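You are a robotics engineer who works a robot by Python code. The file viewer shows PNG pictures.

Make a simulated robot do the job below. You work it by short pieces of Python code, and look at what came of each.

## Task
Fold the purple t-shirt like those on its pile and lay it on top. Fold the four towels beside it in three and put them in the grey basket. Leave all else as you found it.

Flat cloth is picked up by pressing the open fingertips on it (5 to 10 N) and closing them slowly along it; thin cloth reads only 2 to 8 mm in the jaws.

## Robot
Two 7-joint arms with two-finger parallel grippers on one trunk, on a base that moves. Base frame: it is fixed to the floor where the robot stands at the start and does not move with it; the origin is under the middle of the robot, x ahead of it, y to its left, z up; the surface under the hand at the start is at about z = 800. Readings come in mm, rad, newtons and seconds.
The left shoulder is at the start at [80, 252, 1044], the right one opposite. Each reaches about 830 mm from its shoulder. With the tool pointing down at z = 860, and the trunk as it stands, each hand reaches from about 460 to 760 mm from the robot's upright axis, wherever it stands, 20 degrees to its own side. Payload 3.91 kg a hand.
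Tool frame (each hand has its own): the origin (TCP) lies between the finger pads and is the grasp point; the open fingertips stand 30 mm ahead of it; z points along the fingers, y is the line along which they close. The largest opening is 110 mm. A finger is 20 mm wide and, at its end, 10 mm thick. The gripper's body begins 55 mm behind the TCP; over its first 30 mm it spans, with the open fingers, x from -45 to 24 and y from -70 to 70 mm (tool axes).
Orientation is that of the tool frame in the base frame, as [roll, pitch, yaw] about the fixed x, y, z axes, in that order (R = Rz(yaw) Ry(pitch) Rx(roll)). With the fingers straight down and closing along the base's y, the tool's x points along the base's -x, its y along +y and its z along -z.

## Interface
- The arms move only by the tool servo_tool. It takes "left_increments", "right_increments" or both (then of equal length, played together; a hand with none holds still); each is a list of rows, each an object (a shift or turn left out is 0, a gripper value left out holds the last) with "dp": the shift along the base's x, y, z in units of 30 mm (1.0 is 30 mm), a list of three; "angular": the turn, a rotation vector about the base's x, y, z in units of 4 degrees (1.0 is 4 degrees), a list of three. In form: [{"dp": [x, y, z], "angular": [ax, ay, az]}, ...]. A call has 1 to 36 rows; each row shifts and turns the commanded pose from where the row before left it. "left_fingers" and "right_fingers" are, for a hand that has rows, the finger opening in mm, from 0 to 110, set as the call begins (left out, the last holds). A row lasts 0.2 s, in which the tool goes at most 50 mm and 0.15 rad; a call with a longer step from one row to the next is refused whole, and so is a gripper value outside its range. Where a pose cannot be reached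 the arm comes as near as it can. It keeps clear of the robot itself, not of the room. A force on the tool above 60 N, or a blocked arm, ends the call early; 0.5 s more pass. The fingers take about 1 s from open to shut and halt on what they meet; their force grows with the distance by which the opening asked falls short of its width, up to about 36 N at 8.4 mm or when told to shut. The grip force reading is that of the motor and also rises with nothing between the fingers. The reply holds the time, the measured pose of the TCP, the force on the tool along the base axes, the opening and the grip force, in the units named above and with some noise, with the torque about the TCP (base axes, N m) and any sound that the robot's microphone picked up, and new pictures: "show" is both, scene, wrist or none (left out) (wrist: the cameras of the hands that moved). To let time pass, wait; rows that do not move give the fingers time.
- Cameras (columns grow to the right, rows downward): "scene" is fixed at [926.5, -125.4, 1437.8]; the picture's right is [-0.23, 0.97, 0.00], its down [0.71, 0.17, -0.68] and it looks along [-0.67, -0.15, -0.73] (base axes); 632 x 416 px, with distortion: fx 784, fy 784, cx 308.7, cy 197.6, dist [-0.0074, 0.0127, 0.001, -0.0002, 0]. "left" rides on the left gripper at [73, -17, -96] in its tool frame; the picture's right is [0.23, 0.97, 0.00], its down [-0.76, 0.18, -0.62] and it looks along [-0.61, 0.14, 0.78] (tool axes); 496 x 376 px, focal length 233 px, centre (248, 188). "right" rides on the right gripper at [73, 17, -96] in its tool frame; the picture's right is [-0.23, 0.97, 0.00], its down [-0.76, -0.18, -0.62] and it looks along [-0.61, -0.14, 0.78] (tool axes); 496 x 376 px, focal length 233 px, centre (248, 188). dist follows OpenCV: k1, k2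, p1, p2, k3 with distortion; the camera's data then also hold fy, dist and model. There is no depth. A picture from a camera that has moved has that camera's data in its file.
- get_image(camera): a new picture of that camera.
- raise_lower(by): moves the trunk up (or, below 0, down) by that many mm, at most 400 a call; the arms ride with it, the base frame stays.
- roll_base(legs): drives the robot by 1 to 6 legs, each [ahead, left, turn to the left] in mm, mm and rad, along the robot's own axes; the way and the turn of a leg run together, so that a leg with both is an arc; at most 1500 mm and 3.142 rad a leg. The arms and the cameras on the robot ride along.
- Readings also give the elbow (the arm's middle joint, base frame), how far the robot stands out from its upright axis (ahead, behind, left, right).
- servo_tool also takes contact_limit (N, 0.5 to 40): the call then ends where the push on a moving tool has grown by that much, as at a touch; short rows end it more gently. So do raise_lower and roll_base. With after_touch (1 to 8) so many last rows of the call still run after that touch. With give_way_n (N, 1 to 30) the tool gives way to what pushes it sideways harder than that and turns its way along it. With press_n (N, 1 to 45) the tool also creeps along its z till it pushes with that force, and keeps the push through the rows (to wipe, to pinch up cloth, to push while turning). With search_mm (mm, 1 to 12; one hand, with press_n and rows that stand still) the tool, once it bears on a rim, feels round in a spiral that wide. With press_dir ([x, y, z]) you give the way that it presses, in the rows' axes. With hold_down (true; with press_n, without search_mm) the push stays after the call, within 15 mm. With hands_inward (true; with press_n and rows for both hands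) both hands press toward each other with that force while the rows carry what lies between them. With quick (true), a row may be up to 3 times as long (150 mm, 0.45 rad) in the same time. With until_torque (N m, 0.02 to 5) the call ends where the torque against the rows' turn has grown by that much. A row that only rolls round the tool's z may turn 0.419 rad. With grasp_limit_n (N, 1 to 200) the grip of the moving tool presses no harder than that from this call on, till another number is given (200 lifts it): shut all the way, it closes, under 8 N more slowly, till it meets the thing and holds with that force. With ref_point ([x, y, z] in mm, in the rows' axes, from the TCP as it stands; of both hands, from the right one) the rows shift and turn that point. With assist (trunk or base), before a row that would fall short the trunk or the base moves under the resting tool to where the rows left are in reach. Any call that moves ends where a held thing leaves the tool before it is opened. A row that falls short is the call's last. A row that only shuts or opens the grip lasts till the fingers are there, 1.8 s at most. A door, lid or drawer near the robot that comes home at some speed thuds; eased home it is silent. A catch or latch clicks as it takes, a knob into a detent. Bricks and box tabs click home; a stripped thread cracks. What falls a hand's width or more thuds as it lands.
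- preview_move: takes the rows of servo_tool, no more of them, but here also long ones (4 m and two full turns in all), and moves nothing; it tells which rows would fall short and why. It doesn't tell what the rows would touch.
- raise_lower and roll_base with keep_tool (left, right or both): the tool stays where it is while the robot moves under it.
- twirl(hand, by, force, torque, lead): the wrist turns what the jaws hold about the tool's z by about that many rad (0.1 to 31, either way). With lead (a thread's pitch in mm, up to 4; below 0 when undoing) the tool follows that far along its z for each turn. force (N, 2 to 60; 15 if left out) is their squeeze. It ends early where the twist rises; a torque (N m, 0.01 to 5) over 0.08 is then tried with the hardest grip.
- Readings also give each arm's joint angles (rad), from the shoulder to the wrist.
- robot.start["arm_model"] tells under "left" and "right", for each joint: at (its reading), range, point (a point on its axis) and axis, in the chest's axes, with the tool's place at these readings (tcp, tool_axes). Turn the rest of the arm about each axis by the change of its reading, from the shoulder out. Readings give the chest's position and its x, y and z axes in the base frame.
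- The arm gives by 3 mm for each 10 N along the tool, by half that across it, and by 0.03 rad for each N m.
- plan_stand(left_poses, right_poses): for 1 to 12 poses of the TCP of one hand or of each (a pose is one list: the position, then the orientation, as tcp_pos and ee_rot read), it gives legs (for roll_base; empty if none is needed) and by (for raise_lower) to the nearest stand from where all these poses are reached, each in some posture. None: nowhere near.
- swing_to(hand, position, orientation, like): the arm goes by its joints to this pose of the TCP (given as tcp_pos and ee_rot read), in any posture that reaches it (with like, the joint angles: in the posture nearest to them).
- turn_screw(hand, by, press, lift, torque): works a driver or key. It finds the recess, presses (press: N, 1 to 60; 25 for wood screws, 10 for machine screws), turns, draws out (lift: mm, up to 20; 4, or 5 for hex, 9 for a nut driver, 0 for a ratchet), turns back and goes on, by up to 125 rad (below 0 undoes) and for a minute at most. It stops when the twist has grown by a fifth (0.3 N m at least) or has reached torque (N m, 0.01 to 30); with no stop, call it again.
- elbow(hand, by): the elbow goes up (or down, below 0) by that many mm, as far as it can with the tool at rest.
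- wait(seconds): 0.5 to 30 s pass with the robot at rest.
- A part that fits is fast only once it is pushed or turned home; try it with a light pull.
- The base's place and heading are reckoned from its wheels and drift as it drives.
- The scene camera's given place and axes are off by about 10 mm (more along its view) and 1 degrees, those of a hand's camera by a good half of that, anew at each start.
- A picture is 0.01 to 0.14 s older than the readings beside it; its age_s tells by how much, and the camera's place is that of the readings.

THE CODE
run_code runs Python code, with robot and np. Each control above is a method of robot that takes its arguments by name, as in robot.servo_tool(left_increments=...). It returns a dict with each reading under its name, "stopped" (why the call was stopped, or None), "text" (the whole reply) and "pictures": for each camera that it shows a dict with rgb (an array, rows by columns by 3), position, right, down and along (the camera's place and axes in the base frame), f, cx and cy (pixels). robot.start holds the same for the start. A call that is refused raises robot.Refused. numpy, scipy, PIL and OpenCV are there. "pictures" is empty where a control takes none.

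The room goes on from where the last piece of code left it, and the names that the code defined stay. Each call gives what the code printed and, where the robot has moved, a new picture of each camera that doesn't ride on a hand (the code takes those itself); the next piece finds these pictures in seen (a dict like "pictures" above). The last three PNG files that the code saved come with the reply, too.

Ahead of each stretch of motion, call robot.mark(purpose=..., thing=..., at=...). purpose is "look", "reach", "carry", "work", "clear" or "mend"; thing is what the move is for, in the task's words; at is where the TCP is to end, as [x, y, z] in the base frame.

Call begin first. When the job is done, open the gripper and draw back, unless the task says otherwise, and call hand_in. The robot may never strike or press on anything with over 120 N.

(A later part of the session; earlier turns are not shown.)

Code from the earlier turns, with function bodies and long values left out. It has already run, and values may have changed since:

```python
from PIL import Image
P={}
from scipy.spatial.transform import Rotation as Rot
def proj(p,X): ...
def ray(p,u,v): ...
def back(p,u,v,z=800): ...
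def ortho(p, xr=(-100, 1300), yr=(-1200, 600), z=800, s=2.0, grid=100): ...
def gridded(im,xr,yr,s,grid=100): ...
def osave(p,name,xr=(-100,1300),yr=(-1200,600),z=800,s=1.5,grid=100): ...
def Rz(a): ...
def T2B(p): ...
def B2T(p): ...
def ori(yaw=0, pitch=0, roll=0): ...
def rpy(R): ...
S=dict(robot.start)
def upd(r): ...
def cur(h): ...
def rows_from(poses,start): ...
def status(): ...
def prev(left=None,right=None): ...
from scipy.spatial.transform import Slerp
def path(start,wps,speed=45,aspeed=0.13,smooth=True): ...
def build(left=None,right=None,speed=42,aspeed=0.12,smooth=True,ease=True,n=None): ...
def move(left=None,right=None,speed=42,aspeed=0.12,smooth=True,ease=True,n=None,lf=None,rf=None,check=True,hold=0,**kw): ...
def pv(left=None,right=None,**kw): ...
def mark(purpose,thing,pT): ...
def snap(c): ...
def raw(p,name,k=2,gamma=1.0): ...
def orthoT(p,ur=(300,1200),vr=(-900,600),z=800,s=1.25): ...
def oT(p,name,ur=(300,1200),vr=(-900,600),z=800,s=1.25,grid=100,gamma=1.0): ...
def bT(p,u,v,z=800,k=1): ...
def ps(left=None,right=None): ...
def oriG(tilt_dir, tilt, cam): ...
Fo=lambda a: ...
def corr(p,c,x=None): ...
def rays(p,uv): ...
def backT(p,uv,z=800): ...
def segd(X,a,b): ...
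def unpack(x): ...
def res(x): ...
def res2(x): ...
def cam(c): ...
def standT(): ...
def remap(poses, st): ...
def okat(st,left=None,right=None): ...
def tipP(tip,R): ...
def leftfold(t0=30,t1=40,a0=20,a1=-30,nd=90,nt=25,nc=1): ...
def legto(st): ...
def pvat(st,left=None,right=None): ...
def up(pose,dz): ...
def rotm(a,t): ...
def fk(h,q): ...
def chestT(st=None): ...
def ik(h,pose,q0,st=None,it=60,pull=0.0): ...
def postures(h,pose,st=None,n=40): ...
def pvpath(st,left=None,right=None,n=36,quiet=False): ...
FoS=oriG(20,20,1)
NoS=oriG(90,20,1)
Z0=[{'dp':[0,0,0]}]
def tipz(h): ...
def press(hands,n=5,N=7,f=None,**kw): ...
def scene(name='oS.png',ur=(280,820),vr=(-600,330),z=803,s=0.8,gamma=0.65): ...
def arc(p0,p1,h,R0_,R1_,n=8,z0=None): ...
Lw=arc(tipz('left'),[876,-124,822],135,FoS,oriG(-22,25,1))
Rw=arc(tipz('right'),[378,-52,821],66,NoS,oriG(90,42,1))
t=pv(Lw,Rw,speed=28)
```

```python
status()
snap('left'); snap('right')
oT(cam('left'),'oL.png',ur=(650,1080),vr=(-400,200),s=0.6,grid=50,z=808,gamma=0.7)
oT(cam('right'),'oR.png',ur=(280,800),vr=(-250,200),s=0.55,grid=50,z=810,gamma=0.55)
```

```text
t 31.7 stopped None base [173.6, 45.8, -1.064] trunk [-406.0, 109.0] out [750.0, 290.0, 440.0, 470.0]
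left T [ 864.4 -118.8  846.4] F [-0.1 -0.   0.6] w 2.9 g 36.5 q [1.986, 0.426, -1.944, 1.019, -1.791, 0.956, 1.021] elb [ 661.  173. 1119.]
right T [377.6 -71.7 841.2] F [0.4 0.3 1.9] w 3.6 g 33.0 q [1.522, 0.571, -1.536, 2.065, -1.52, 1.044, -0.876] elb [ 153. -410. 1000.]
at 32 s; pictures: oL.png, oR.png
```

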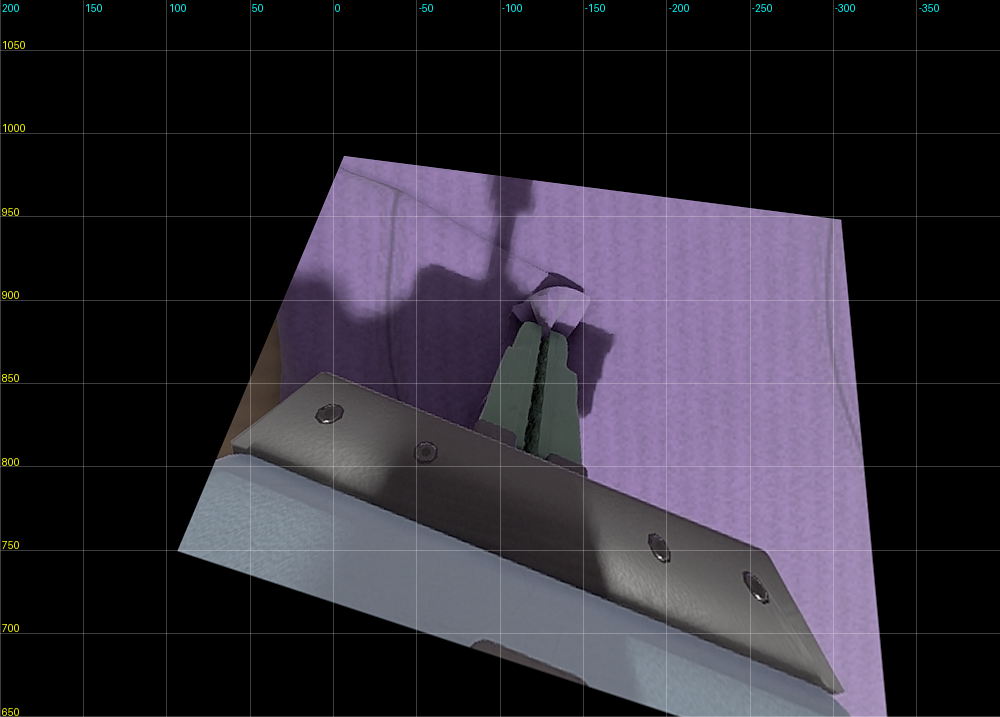

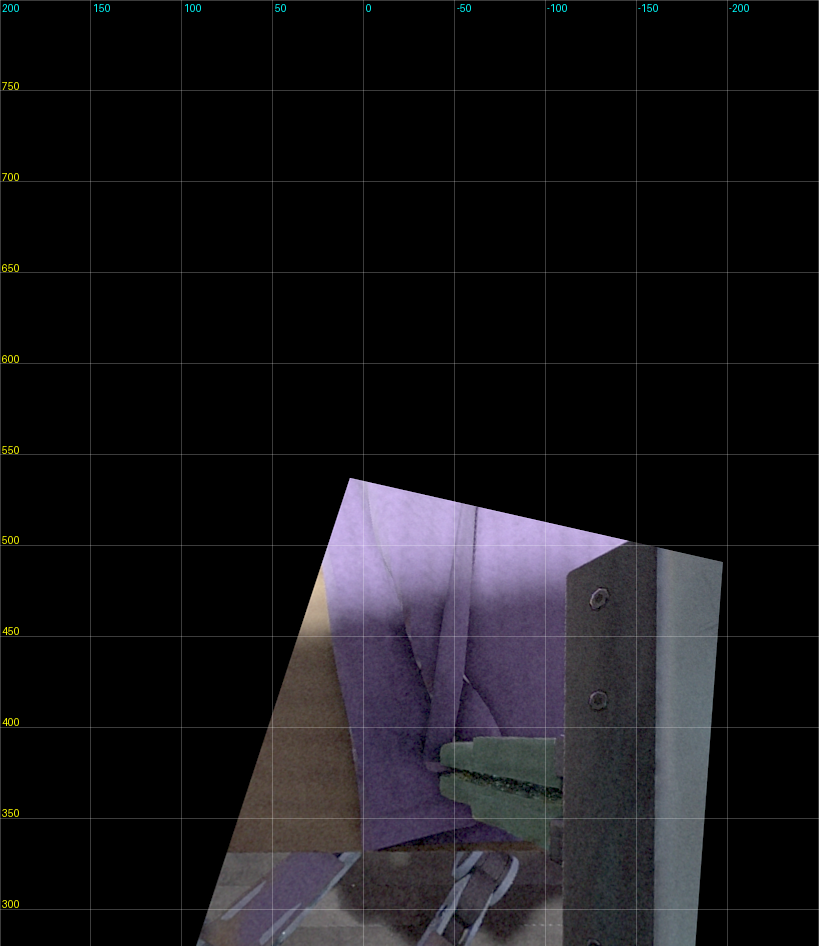

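```python
Lw=[tipP([872,-60,905],oriG(-12,23,1)),tipP([868,25,955],oriG(0,22,1)),tipP([866,85,945],oriG(6,21,1))]
Rw=[tipP([378,-15,870],oriG(90,50,1)),tipP([376,35,905],oriG(90,55,1)),tipP([375,78,882],oriG(90,55,1))]
Lw2=[tipP([869,20,940],oriG(-3,22,1)),tipP([873,-62,895],oriG(-14,24,1)),tipP([876,-104,826],oriG(-22,25,1))]
Rw2=[tipP([376,45,882],oriG(90,66,1)),tipP([377,10,870],oriG(90,76,1)),tipP([378,-12,850],oriG(90,80,1))]
t=pv(Lw+Lw2,Rw+Rw2,speed=30)
if 'short' not in t:
    mark('mend','t-shirt, left side fold',Lw2[-1][0])
    move(Lw+Lw2,Rw+Rw2,speed=30); status()
    scene(); snap('left'); snap('right'); raw(P['right'],'right.png',gamma=0.6)
    oT(cam('left'),'oL.png',ur=(650,1080),vr=(-400,200),s=0.6,grid=50,z=808,gamma=0.7)
```

```text
18 every row is in reach
t 35.9 stopped None base [173.6, 45.8, -1.064] trunk [-406.0, 109.0] out [740.0, 290.0, 460.0, 480.0]
left T [863.9 -99.5 853.5] F [-0.4  0.2  0.1] w 2.9 g 35.8 q [2.012, 0.497, -1.948, 1.119, -1.812, 0.967, 1.047] elb [ 668.  195. 1127.]
right T [378.2 -42.5 855. ] F [ 0.7  0.4 -0.4] w 3.6 g 33.8 q [1.131, 0.552, -1.267, 1.841, -0.958, 1.045, -1.492] elb [ 103. -366.  915.]
at 36 s; pictures: scene, oS.png, right.png, oL.png
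```

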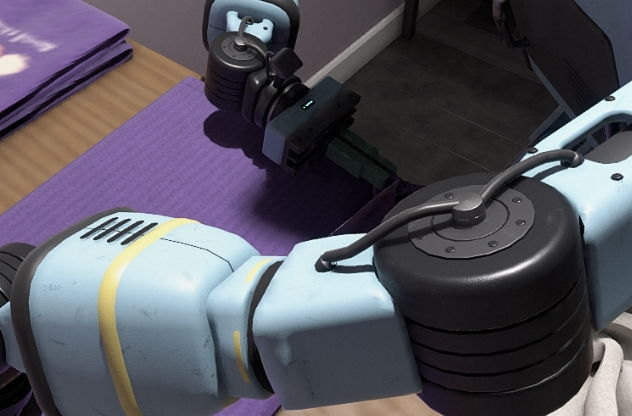

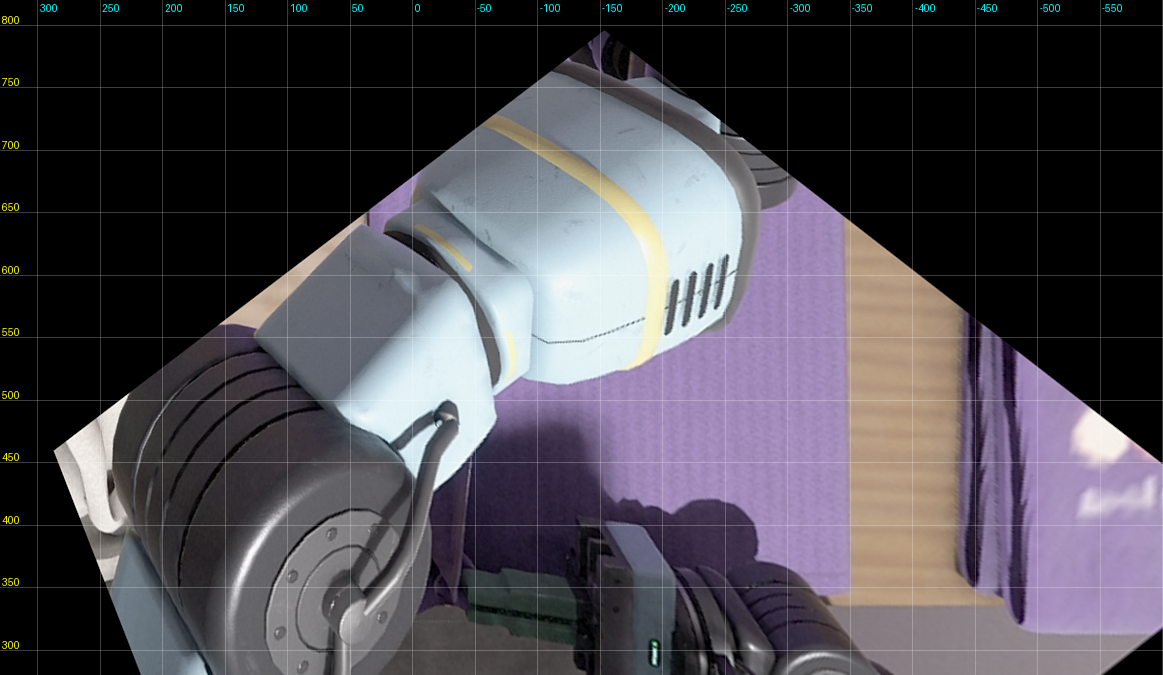

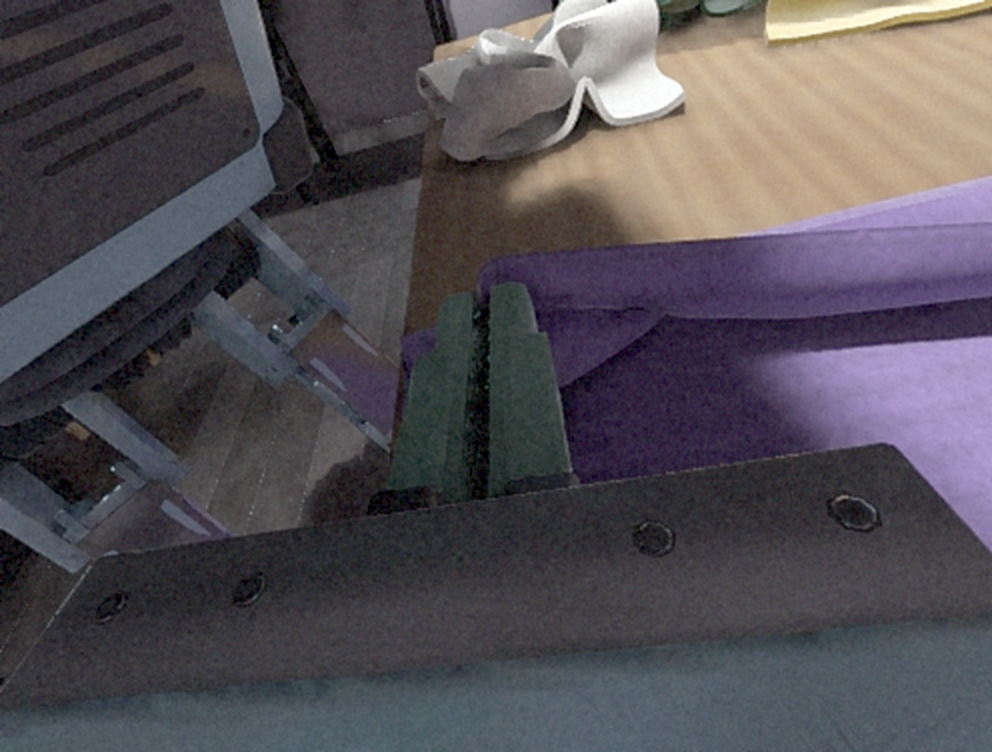

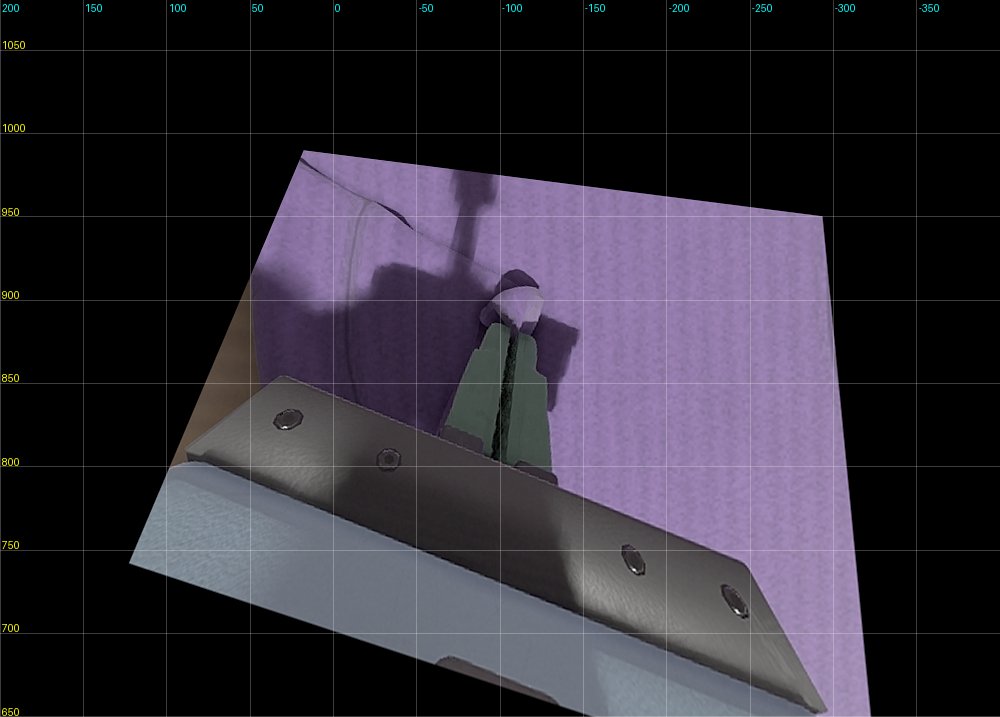

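```python
print(bT(cam('right'),402,338,z=808,k=2),bT(cam('right'),790,232,z=812,k=2))
Lw=[tipP([876,-108,830],oriG(-22,25,1))]; Rw=[tipP([378,-24,846],oriG(90,80,1))]
mark('clear','t-shirt, left side fold',Lw[-1][0])
move(Lw,Rw,n=3,lf=45,rf=45)
Lw=[tipP([872,-125,900],oriG(-22,25,1)),tipP([800,-110,1080],oriG(-22,15,1))]
Rw=[tipP([378,-75,880],oriG(90,70,1)),tipP([370,-170,1020],oriG(80,25,1))]
move(Lw,Rw); status()
scene(); snap('left'); snap('right')
oT(cam('left'),'oL.png',ur=(280,1080),vr=(-550,300),s=0.8,grid=50,z=806,gamma=0.7)
oT(cam('right'),'oR.png',ur=(280,1080),vr=(-550,300),s=0.8,grid=50,z=806,gamma=0.7)
```

```text
[329.9556847   33.29205685 808.        ] [500.76580425  44.02614071 812.        ]
t 39.4 stopped None base [173.6, 45.8, -1.064] trunk [-406.0, 109.0] out [710.0, 290.0, 460.0, 530.0]
left T [ 793.  -106.  1109.6] F [ 0.3 -0.2 -0.1] w 45.1 g 0.1 q [2.414, 0.49, -1.775, 1.204, -1.461, 1.52, 0.951] elb [ 651.  203. 1252.]
right T [ 367.9 -182.5 1047.9] F [0.  0.2 0. ] w 45.2 g 0.1 q [1.96, 0.742, -1.227, 2.182, -1.203, 1.478, -0.572] elb [ 127. -452. 1134.]
at 39 s; pictures: scene, oS.png, oL.png, oR.png
```

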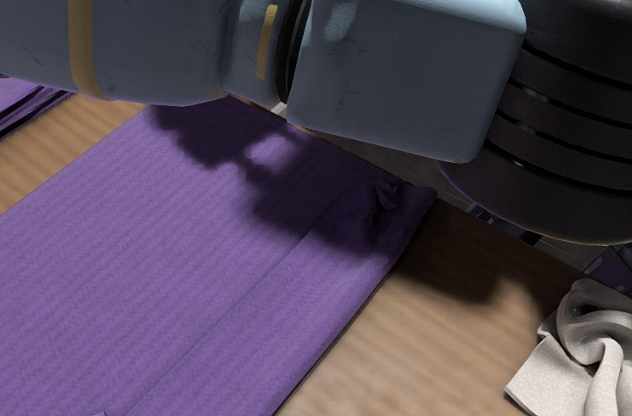

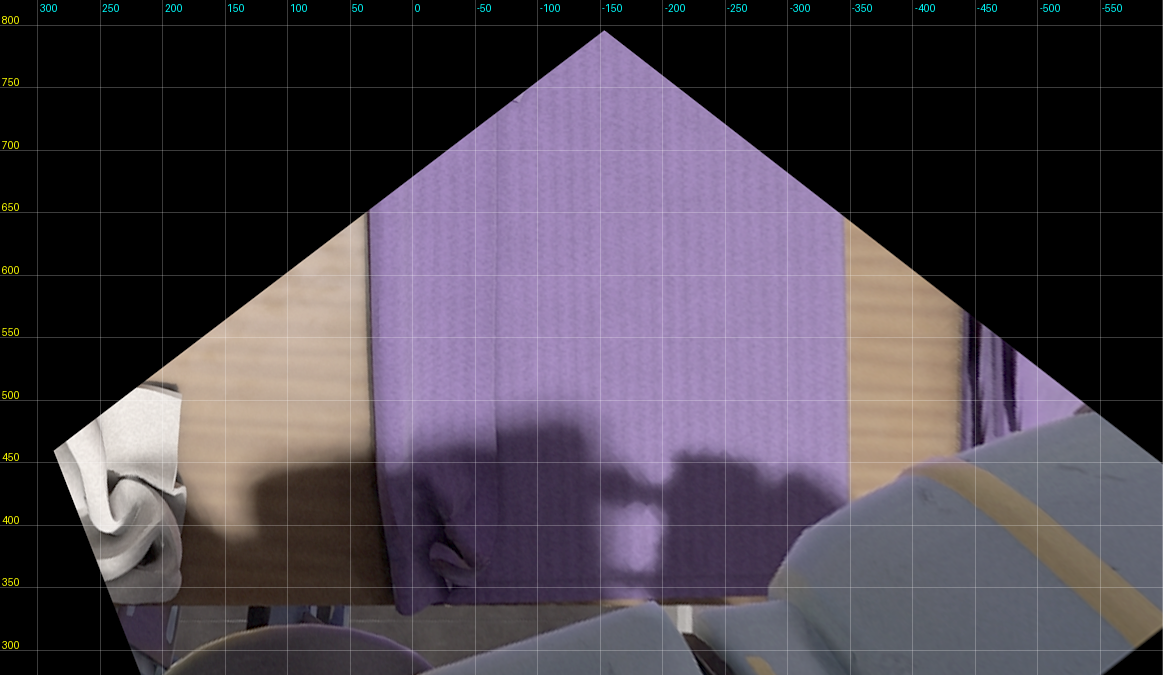

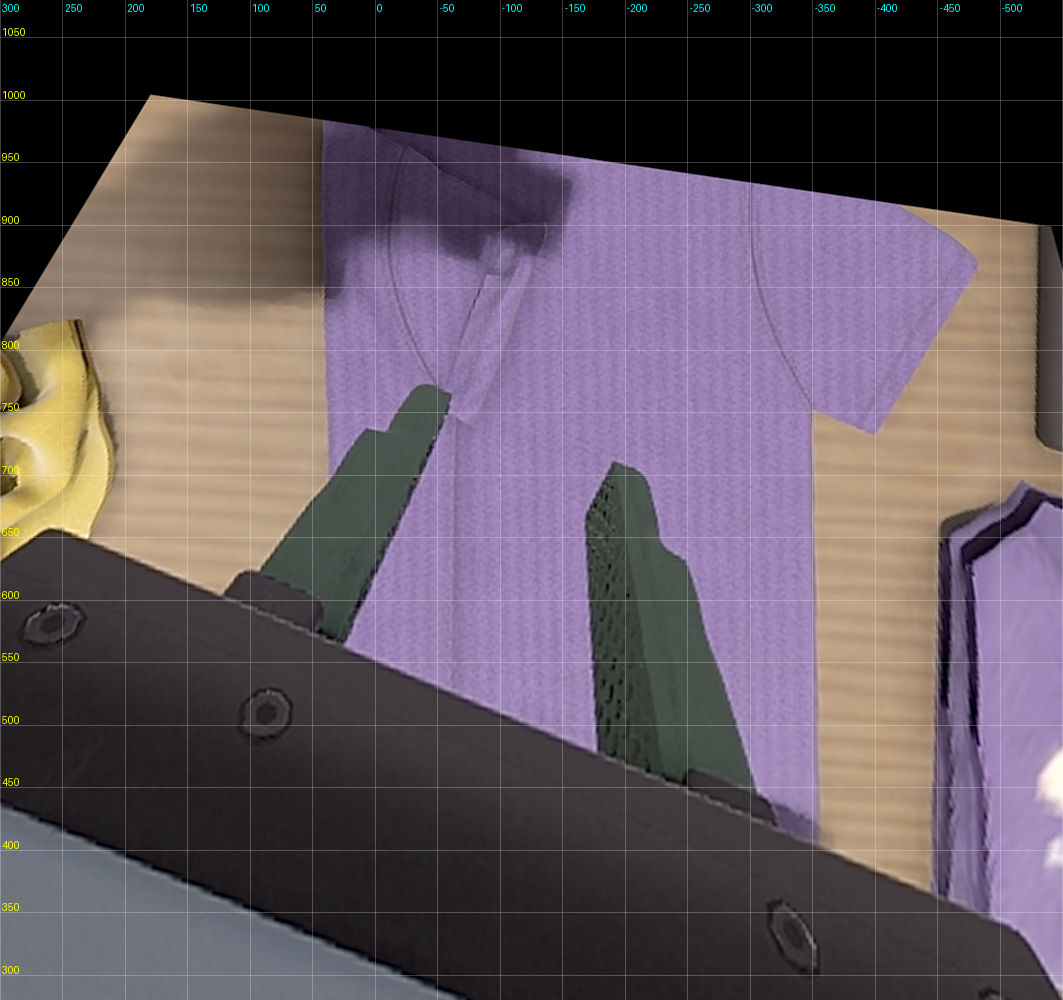

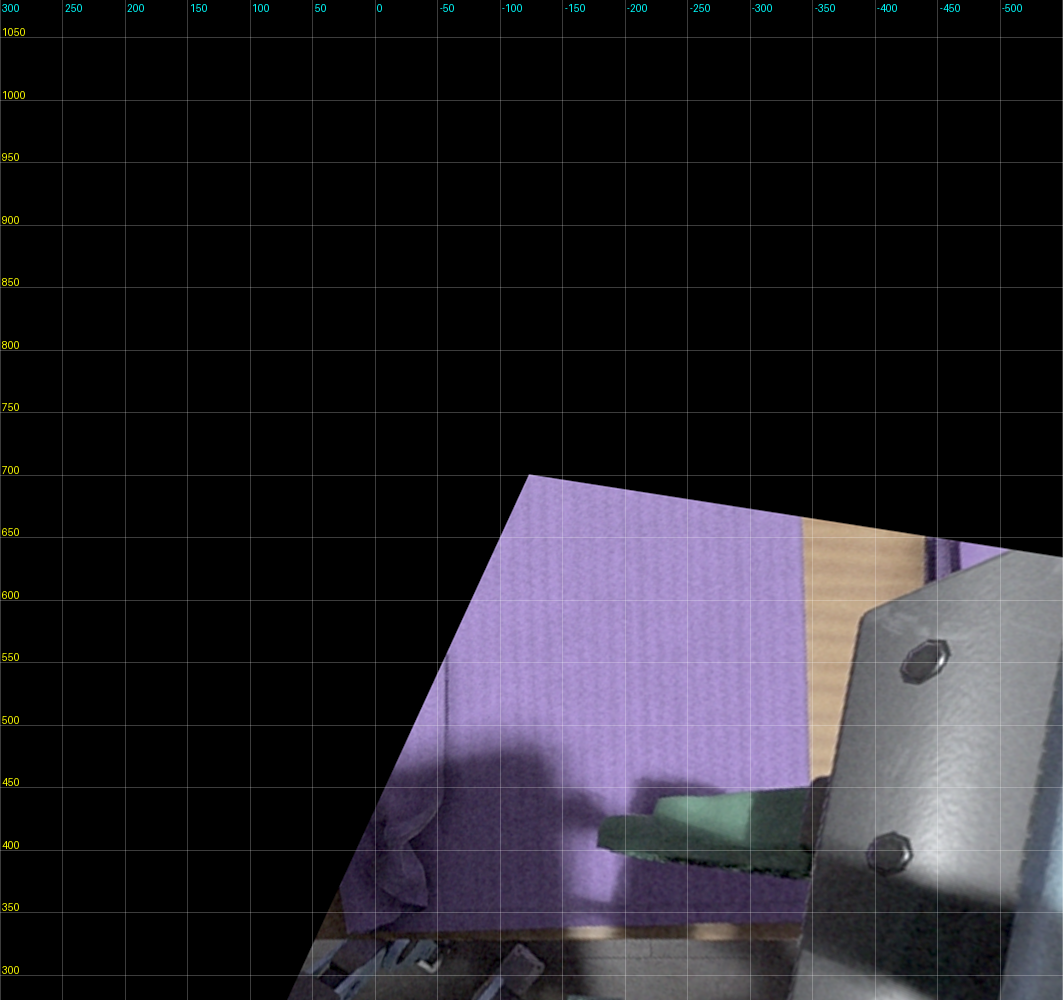

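```python
def crop(p,box,name,k=6,gamma=0.5,avg=None):
    a=(avg if avg is not None else p['rgb'])[box[1]:box[3],box[0]:box[2]].astype(float)
    a=(a/np.percentile(a,99.5)).clip(0,1)**gamma
    Image.fromarray((255*a).astype('uint8')).resize((int(a.shape[1]*k),int(a.shape[0]*k)),Image.BICUBIC).save(name)
def snapn(c,n=6):
    ps_=[robot.get_image(camera=c)['pictures'][c] for _ in range(n)]
    p=dict(ps_[-1]); p['rgb']=np.mean([q['rgb'] for q in ps_],0).round().astype('uint8'); P[c]=p; return p
snapn('scene'); snapn('left'); snapn('right')
crop(P['scene'],(320,160,450,260),'c1.png',k=8,gamma=0.7)
oT(cam('right'),'oR.png',ur=(300,500),vr=(-130,70),s=0.25,grid=50,z=810,gamma=0.45)
oT(cam('left'),'oL.png',ur=(700,1000),vr=(-220,80),s=0.35,grid=50,z=808,gamma=0.9)
```

```text
at 39 s; pictures: c1.png, oR.png, oL.png
```

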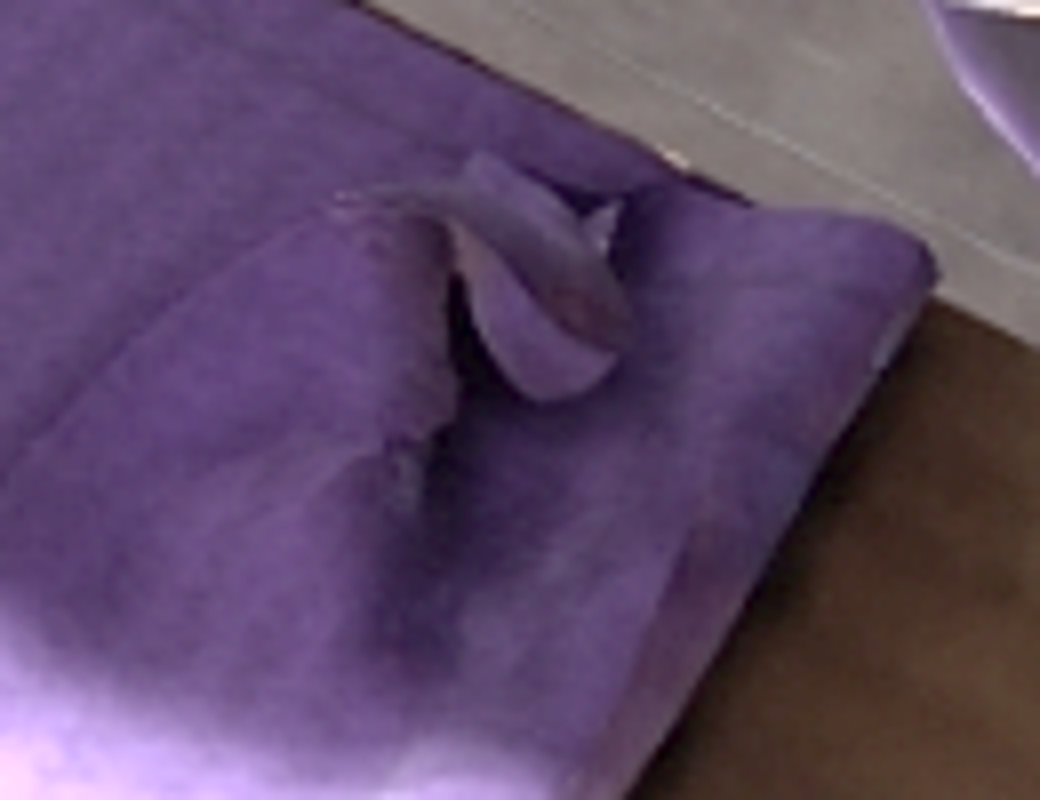

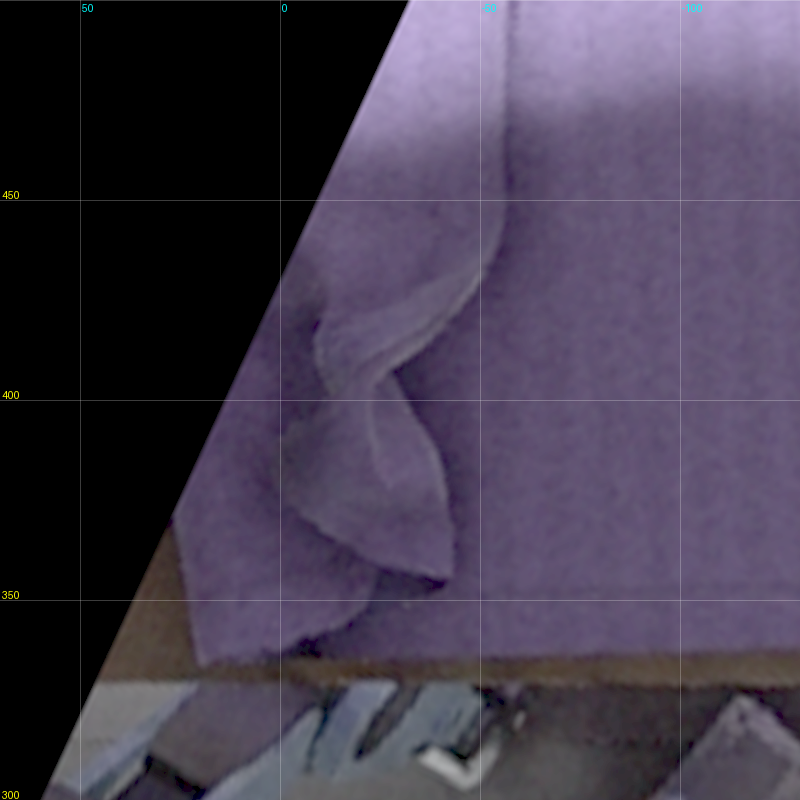

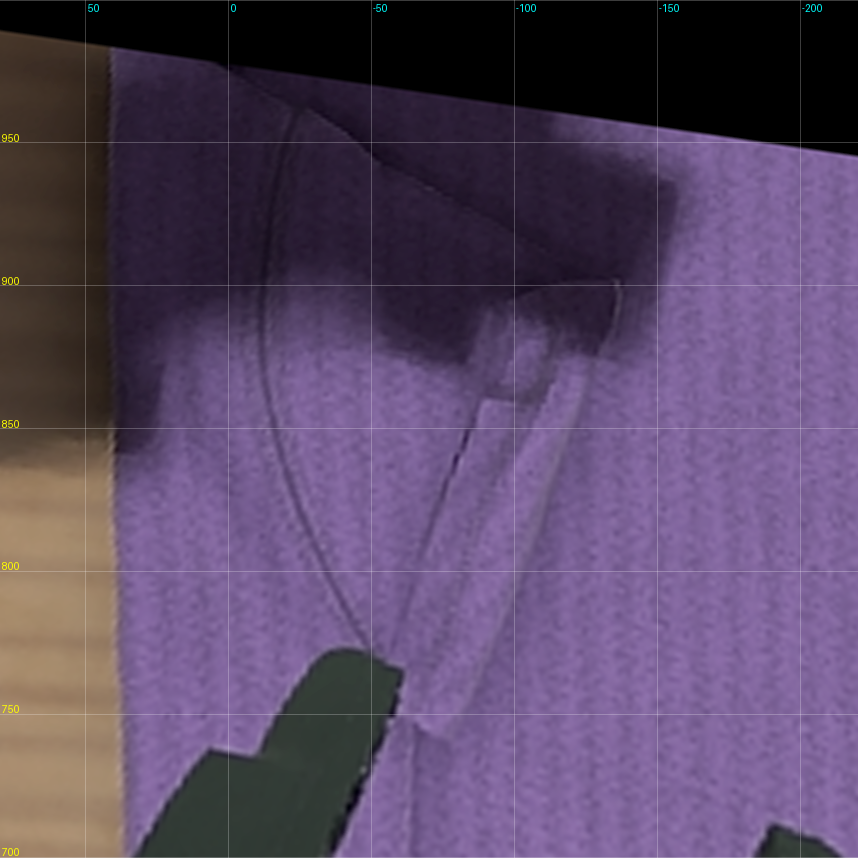

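```python
def tri(obs):
    A=np.zeros((3,3)); b=np.zeros(3); L=[]
    for o_,d in obs:
        d=d/np.linalg.norm(d); M=np.eye(3)-np.outer(d,d); A+=M; b+=M@o_; L.append((o_,M))
    x=np.linalg.solve(A,b); return x.round(1),[round(float(np.linalg.norm(M@(x-o_))),1) for o_,M in L]
SOFF=np.array([-6,0,0.])
def rpx(c,u,v,p=None):
    p=p or cam(c); return B2T(p['position'])+(SOFF if c=='scene' else 0),B2T(ray(p,u,v))
def rpt(c,X,p=None):
    p=p or cam(c); o_=B2T(p['position']); return o_+(SOFF if c=='scene' else 0),np.asarray(X,float)-o_
sc=lambda x,y: rpx('scene',320+x/8-0.5,160+y/8-0.5)
print('corner',tri([sc(480,152),rpt('right',[354,-42,810])]))
print('lobe',tri([sc(615,360),rpt('right',[375,-2,810])]))
print('lobe2',tri([sc(545,402),rpt('right',[392,0,810])]))
print('neck',tri([sc(445,205),rpt('right',[405,-25,810])]))
print('fold end',tri([sc(925,255),rpt('right',[334,20,810])]))
```

```text
corner (array([355.1, -44.3, 815. ]), [0.8, 0.8])
lobe (array([376.9,  -6.7, 816.8]), [2.1, 2.1])
lobe2 (array([393.6,  -7.5, 822.5]), [2.2, 2.2])
neck (array([398.8, -32.7, 844.7]), [7.2, 7.2])
fold end (array([335.9,  15.7, 817. ]), [0.9, 0.9])
at 39 s; pictures: none, as the robot has not moved
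```

```python
O=oriG(90,15,1)
Rw=[tipP([364,-60,880],O),tipP([364,-33,835],O),tipP([364,-31,810],O)]
mark('mend','t-shirt, curled hem corner',Rw[-1][0])
move(right=Rw,speed=35,rf=44,hold=1)
r=upd(robot.servo_tool(right_increments=Z0*1,right_fingers=0)); status()
snap('right'); raw(P['right'],'r1.png',gamma=0.5)
if S['right_width']>1.2:
    move(right=[tipP([356,-48,816],O),tipP([346,-64,812],O)],speed=14)
    snapn('right',3); raw(P['right'],'r2.png',gamma=0.5); snapn('scene',3); crop(P['scene'],(300,150,450,260),'c1.png',k=7,gamma=0.7)
```

```text
t 43.5 stopped None base [173.6, 45.8, -1.064] trunk [-406.0, 109.0] out [710.0, 290.0, 460.0, 390.0]
left T [ 793.3 -106.3 1109.3] F [ 0.2  0.1 -0.2] w 45.1 g 0.1 q [2.409, 0.489, -1.777, 1.203, -1.463, 1.517, 0.949] elb [ 651.  203. 1252.]
right T [364.3 -38.6 838.9] F [0.2 0.2 0.2] w 2.2 g 36.2 q [1.703, 0.298, -1.705, 2.18, -1.871, 1.318, -0.33] elb [ 243. -371. 1036.]
at 45 s; pictures: scene, r1.png, r2.png, c1.png
```

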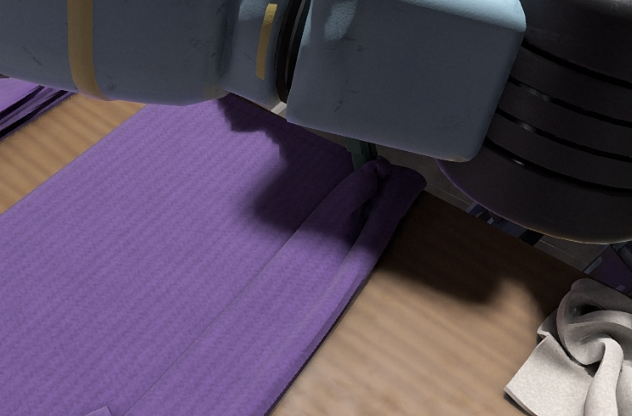

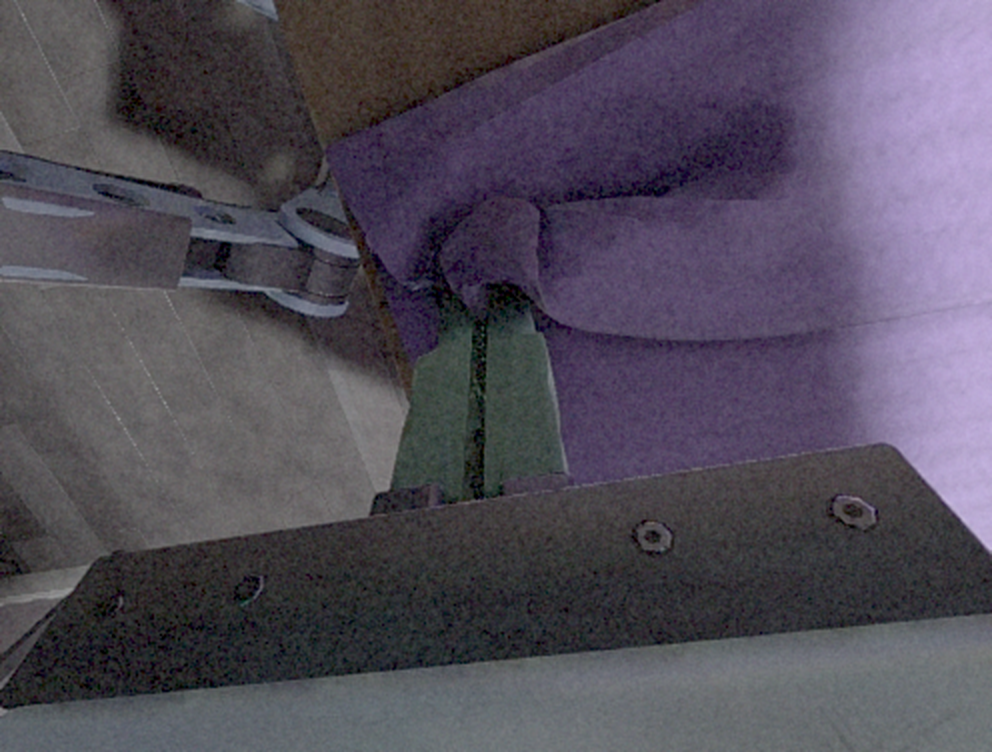

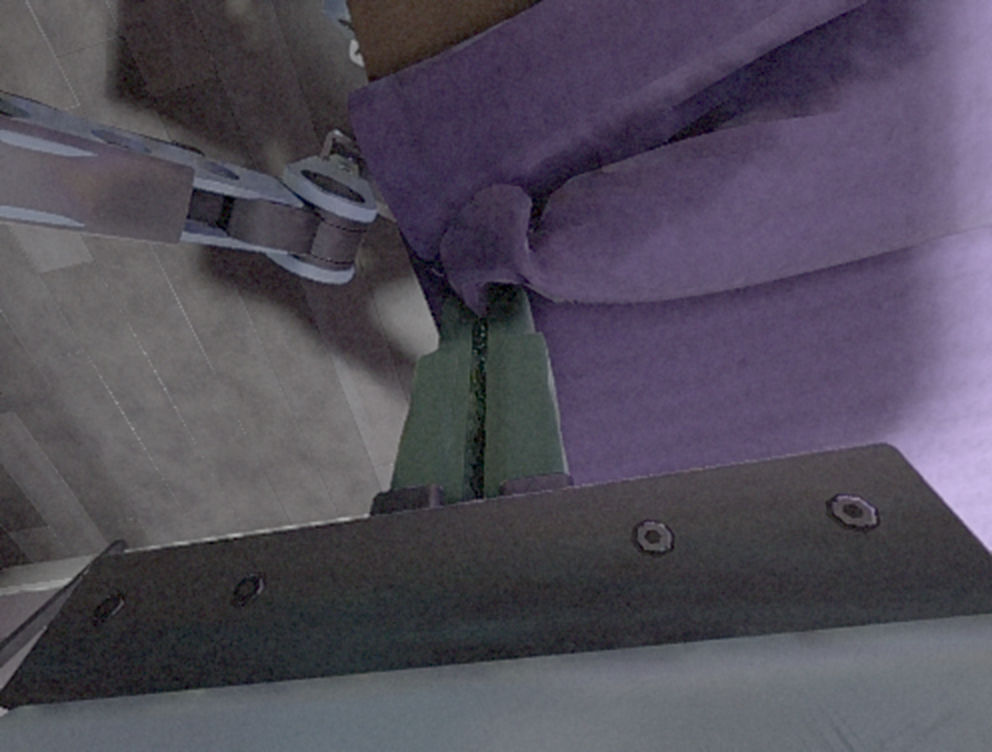

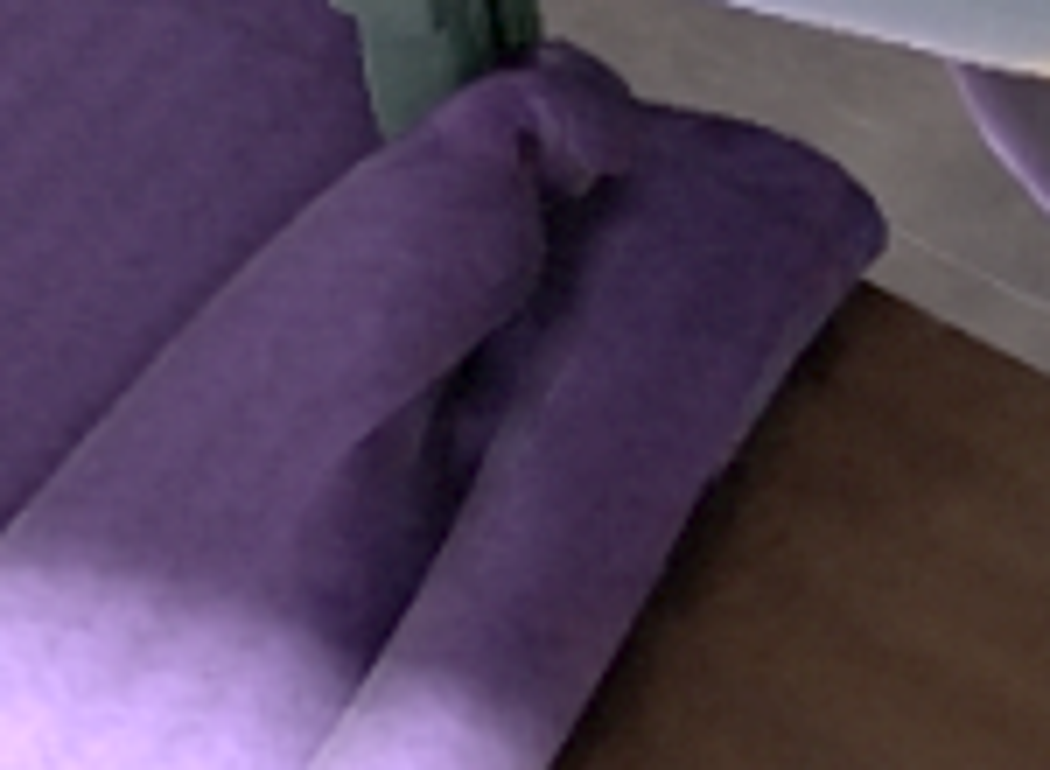

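```python
Rw=[tipP([348,-35,865],oriG(90,22,1)),tipP([348,15,915],oriG(90,30,1))]
mark('mend','t-shirt, curled hem corner',Rw[-1][0])
move(right=Rw,speed=25); status()
snapn('right',3); raw(P['right'],'r2.png',gamma=0.5); snapn('scene',3); crop(P['scene'],(280,100,480,300),'c1.png',k=5,gamma=0.7)
```

```text
t 46.9 stopped None base [173.6, 45.8, -1.064] trunk [-406.0, 109.0] out [710.0, 290.0, 460.0, 400.0]
left T [ 793.3 -106.3 1109.3] F [ 0.4  0.2 -0.2] w 45.1 g 0.1 q [2.412, 0.489, -1.775, 1.203, -1.461, 1.52, 0.949] elb [ 651.  203. 1252.]
right T [347.3  -0.  940.1] F [ 0.4  0.1 -0.2] w 2.2 g 36.0 q [1.758, 0.328, -1.484, 2.321, -1.635, 1.234, -0.258] elb [ 242. -382. 1057.]
at 47 s; pictures: scene, r2.png, c1.png
```

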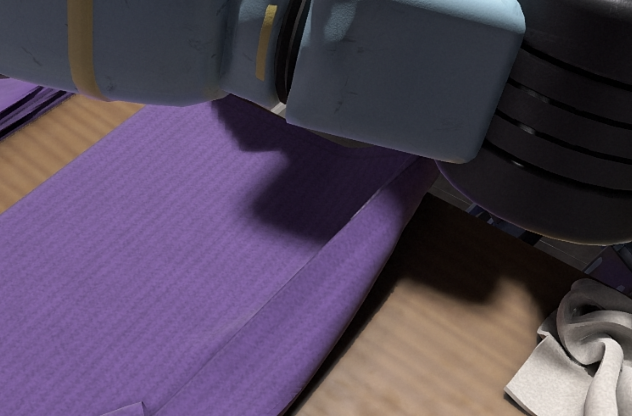

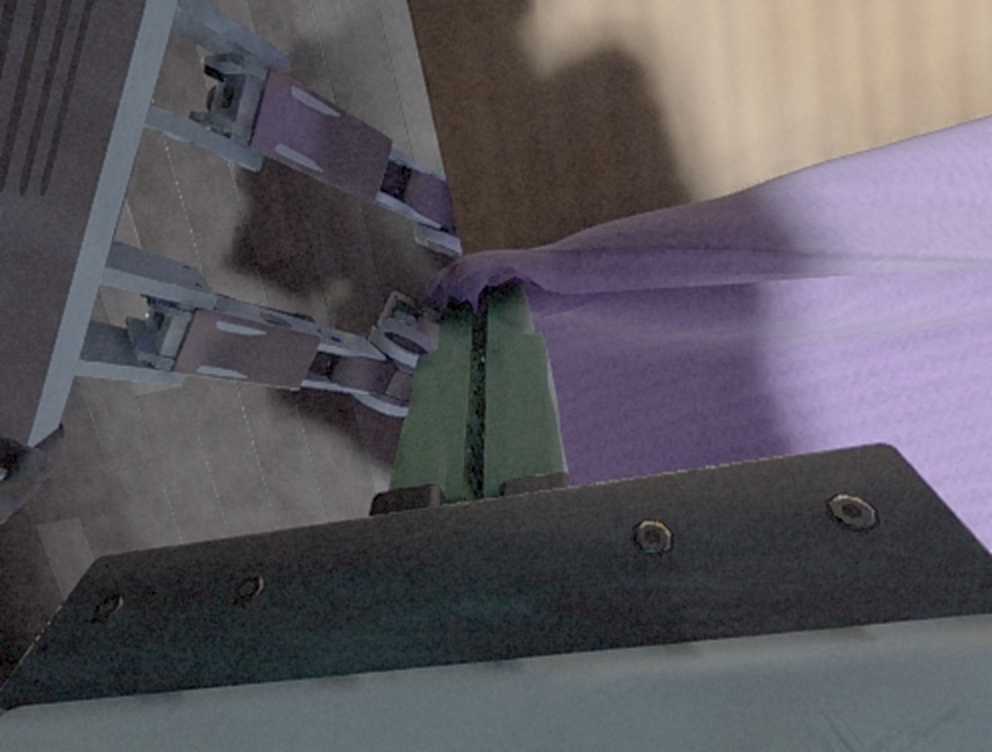

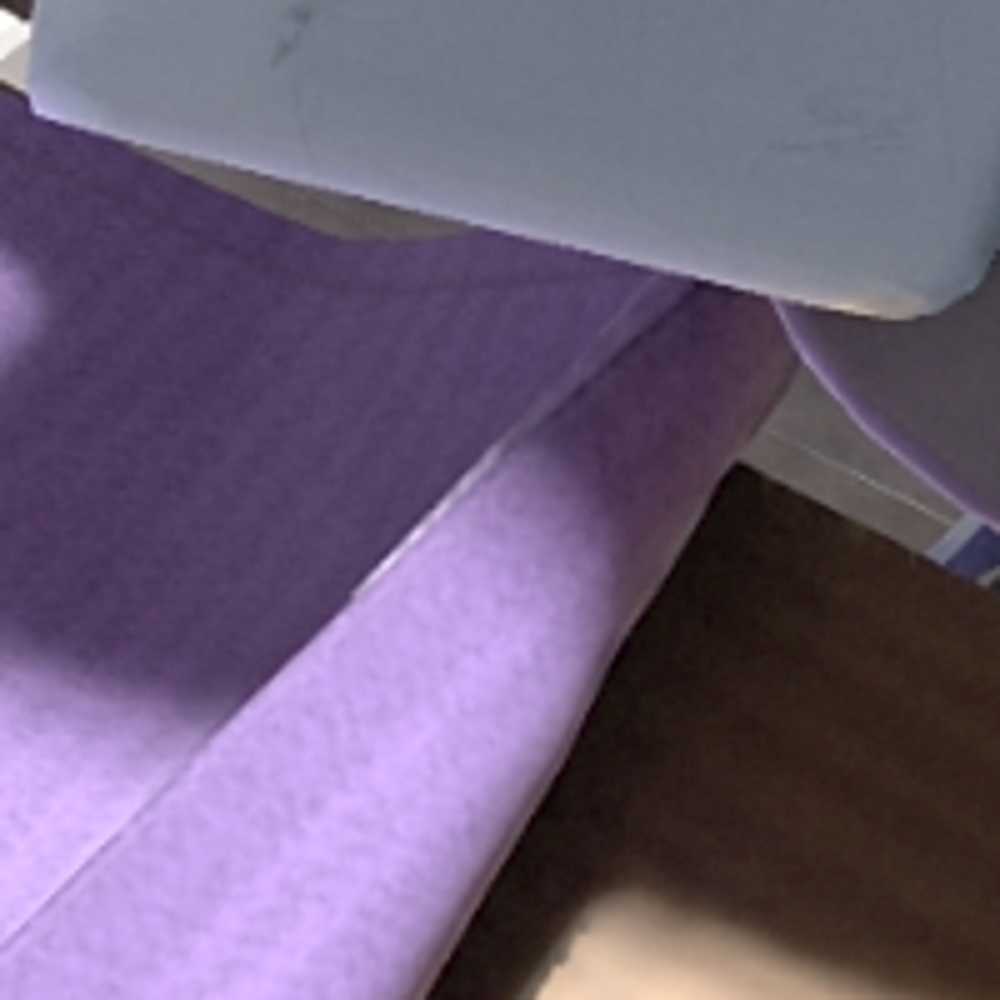

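```python
Rw=[tipP([349,50,885],oriG(90,32,1)),tipP([350,58,858],oriG(90,35,1)),tipP([350,10,856],oriG(90,40,1)),tipP([350,-40,820],oriG(90,45,1))]
mark('mend','t-shirt, curled hem corner',Rw[-1][0])
move(right=Rw,speed=22); status()
snapn('right',3); raw(P['right'],'r2.png',gamma=0.5); scene(); crop(P['scene'],(280,100,480,300),'c1.png',k=5,gamma=0.7)
```

```text
t 49.8 stopped None base [173.6, 45.8, -1.064] trunk [-406.0, 109.0] out [710.0, 290.0, 460.0, 490.0]
left T [ 793.3 -106.2 1109.3] F [ 0.1  0.2 -0.1] w 45.1 g 0.1 q [2.412, 0.49, -1.775, 1.203, -1.461, 1.518, 0.949] elb [ 651.  203. 1252.]
right T [349.8 -61.4 842. ] F [0.4 0.4 0.1] w 2.2 g 35.9 q [1.492, 0.623, -1.555, 2.149, -1.525, 0.991, -0.873] elb [ 135. -415.  996.]
at 50 s; pictures: scene, r2.png, oS.png, c1.png
```

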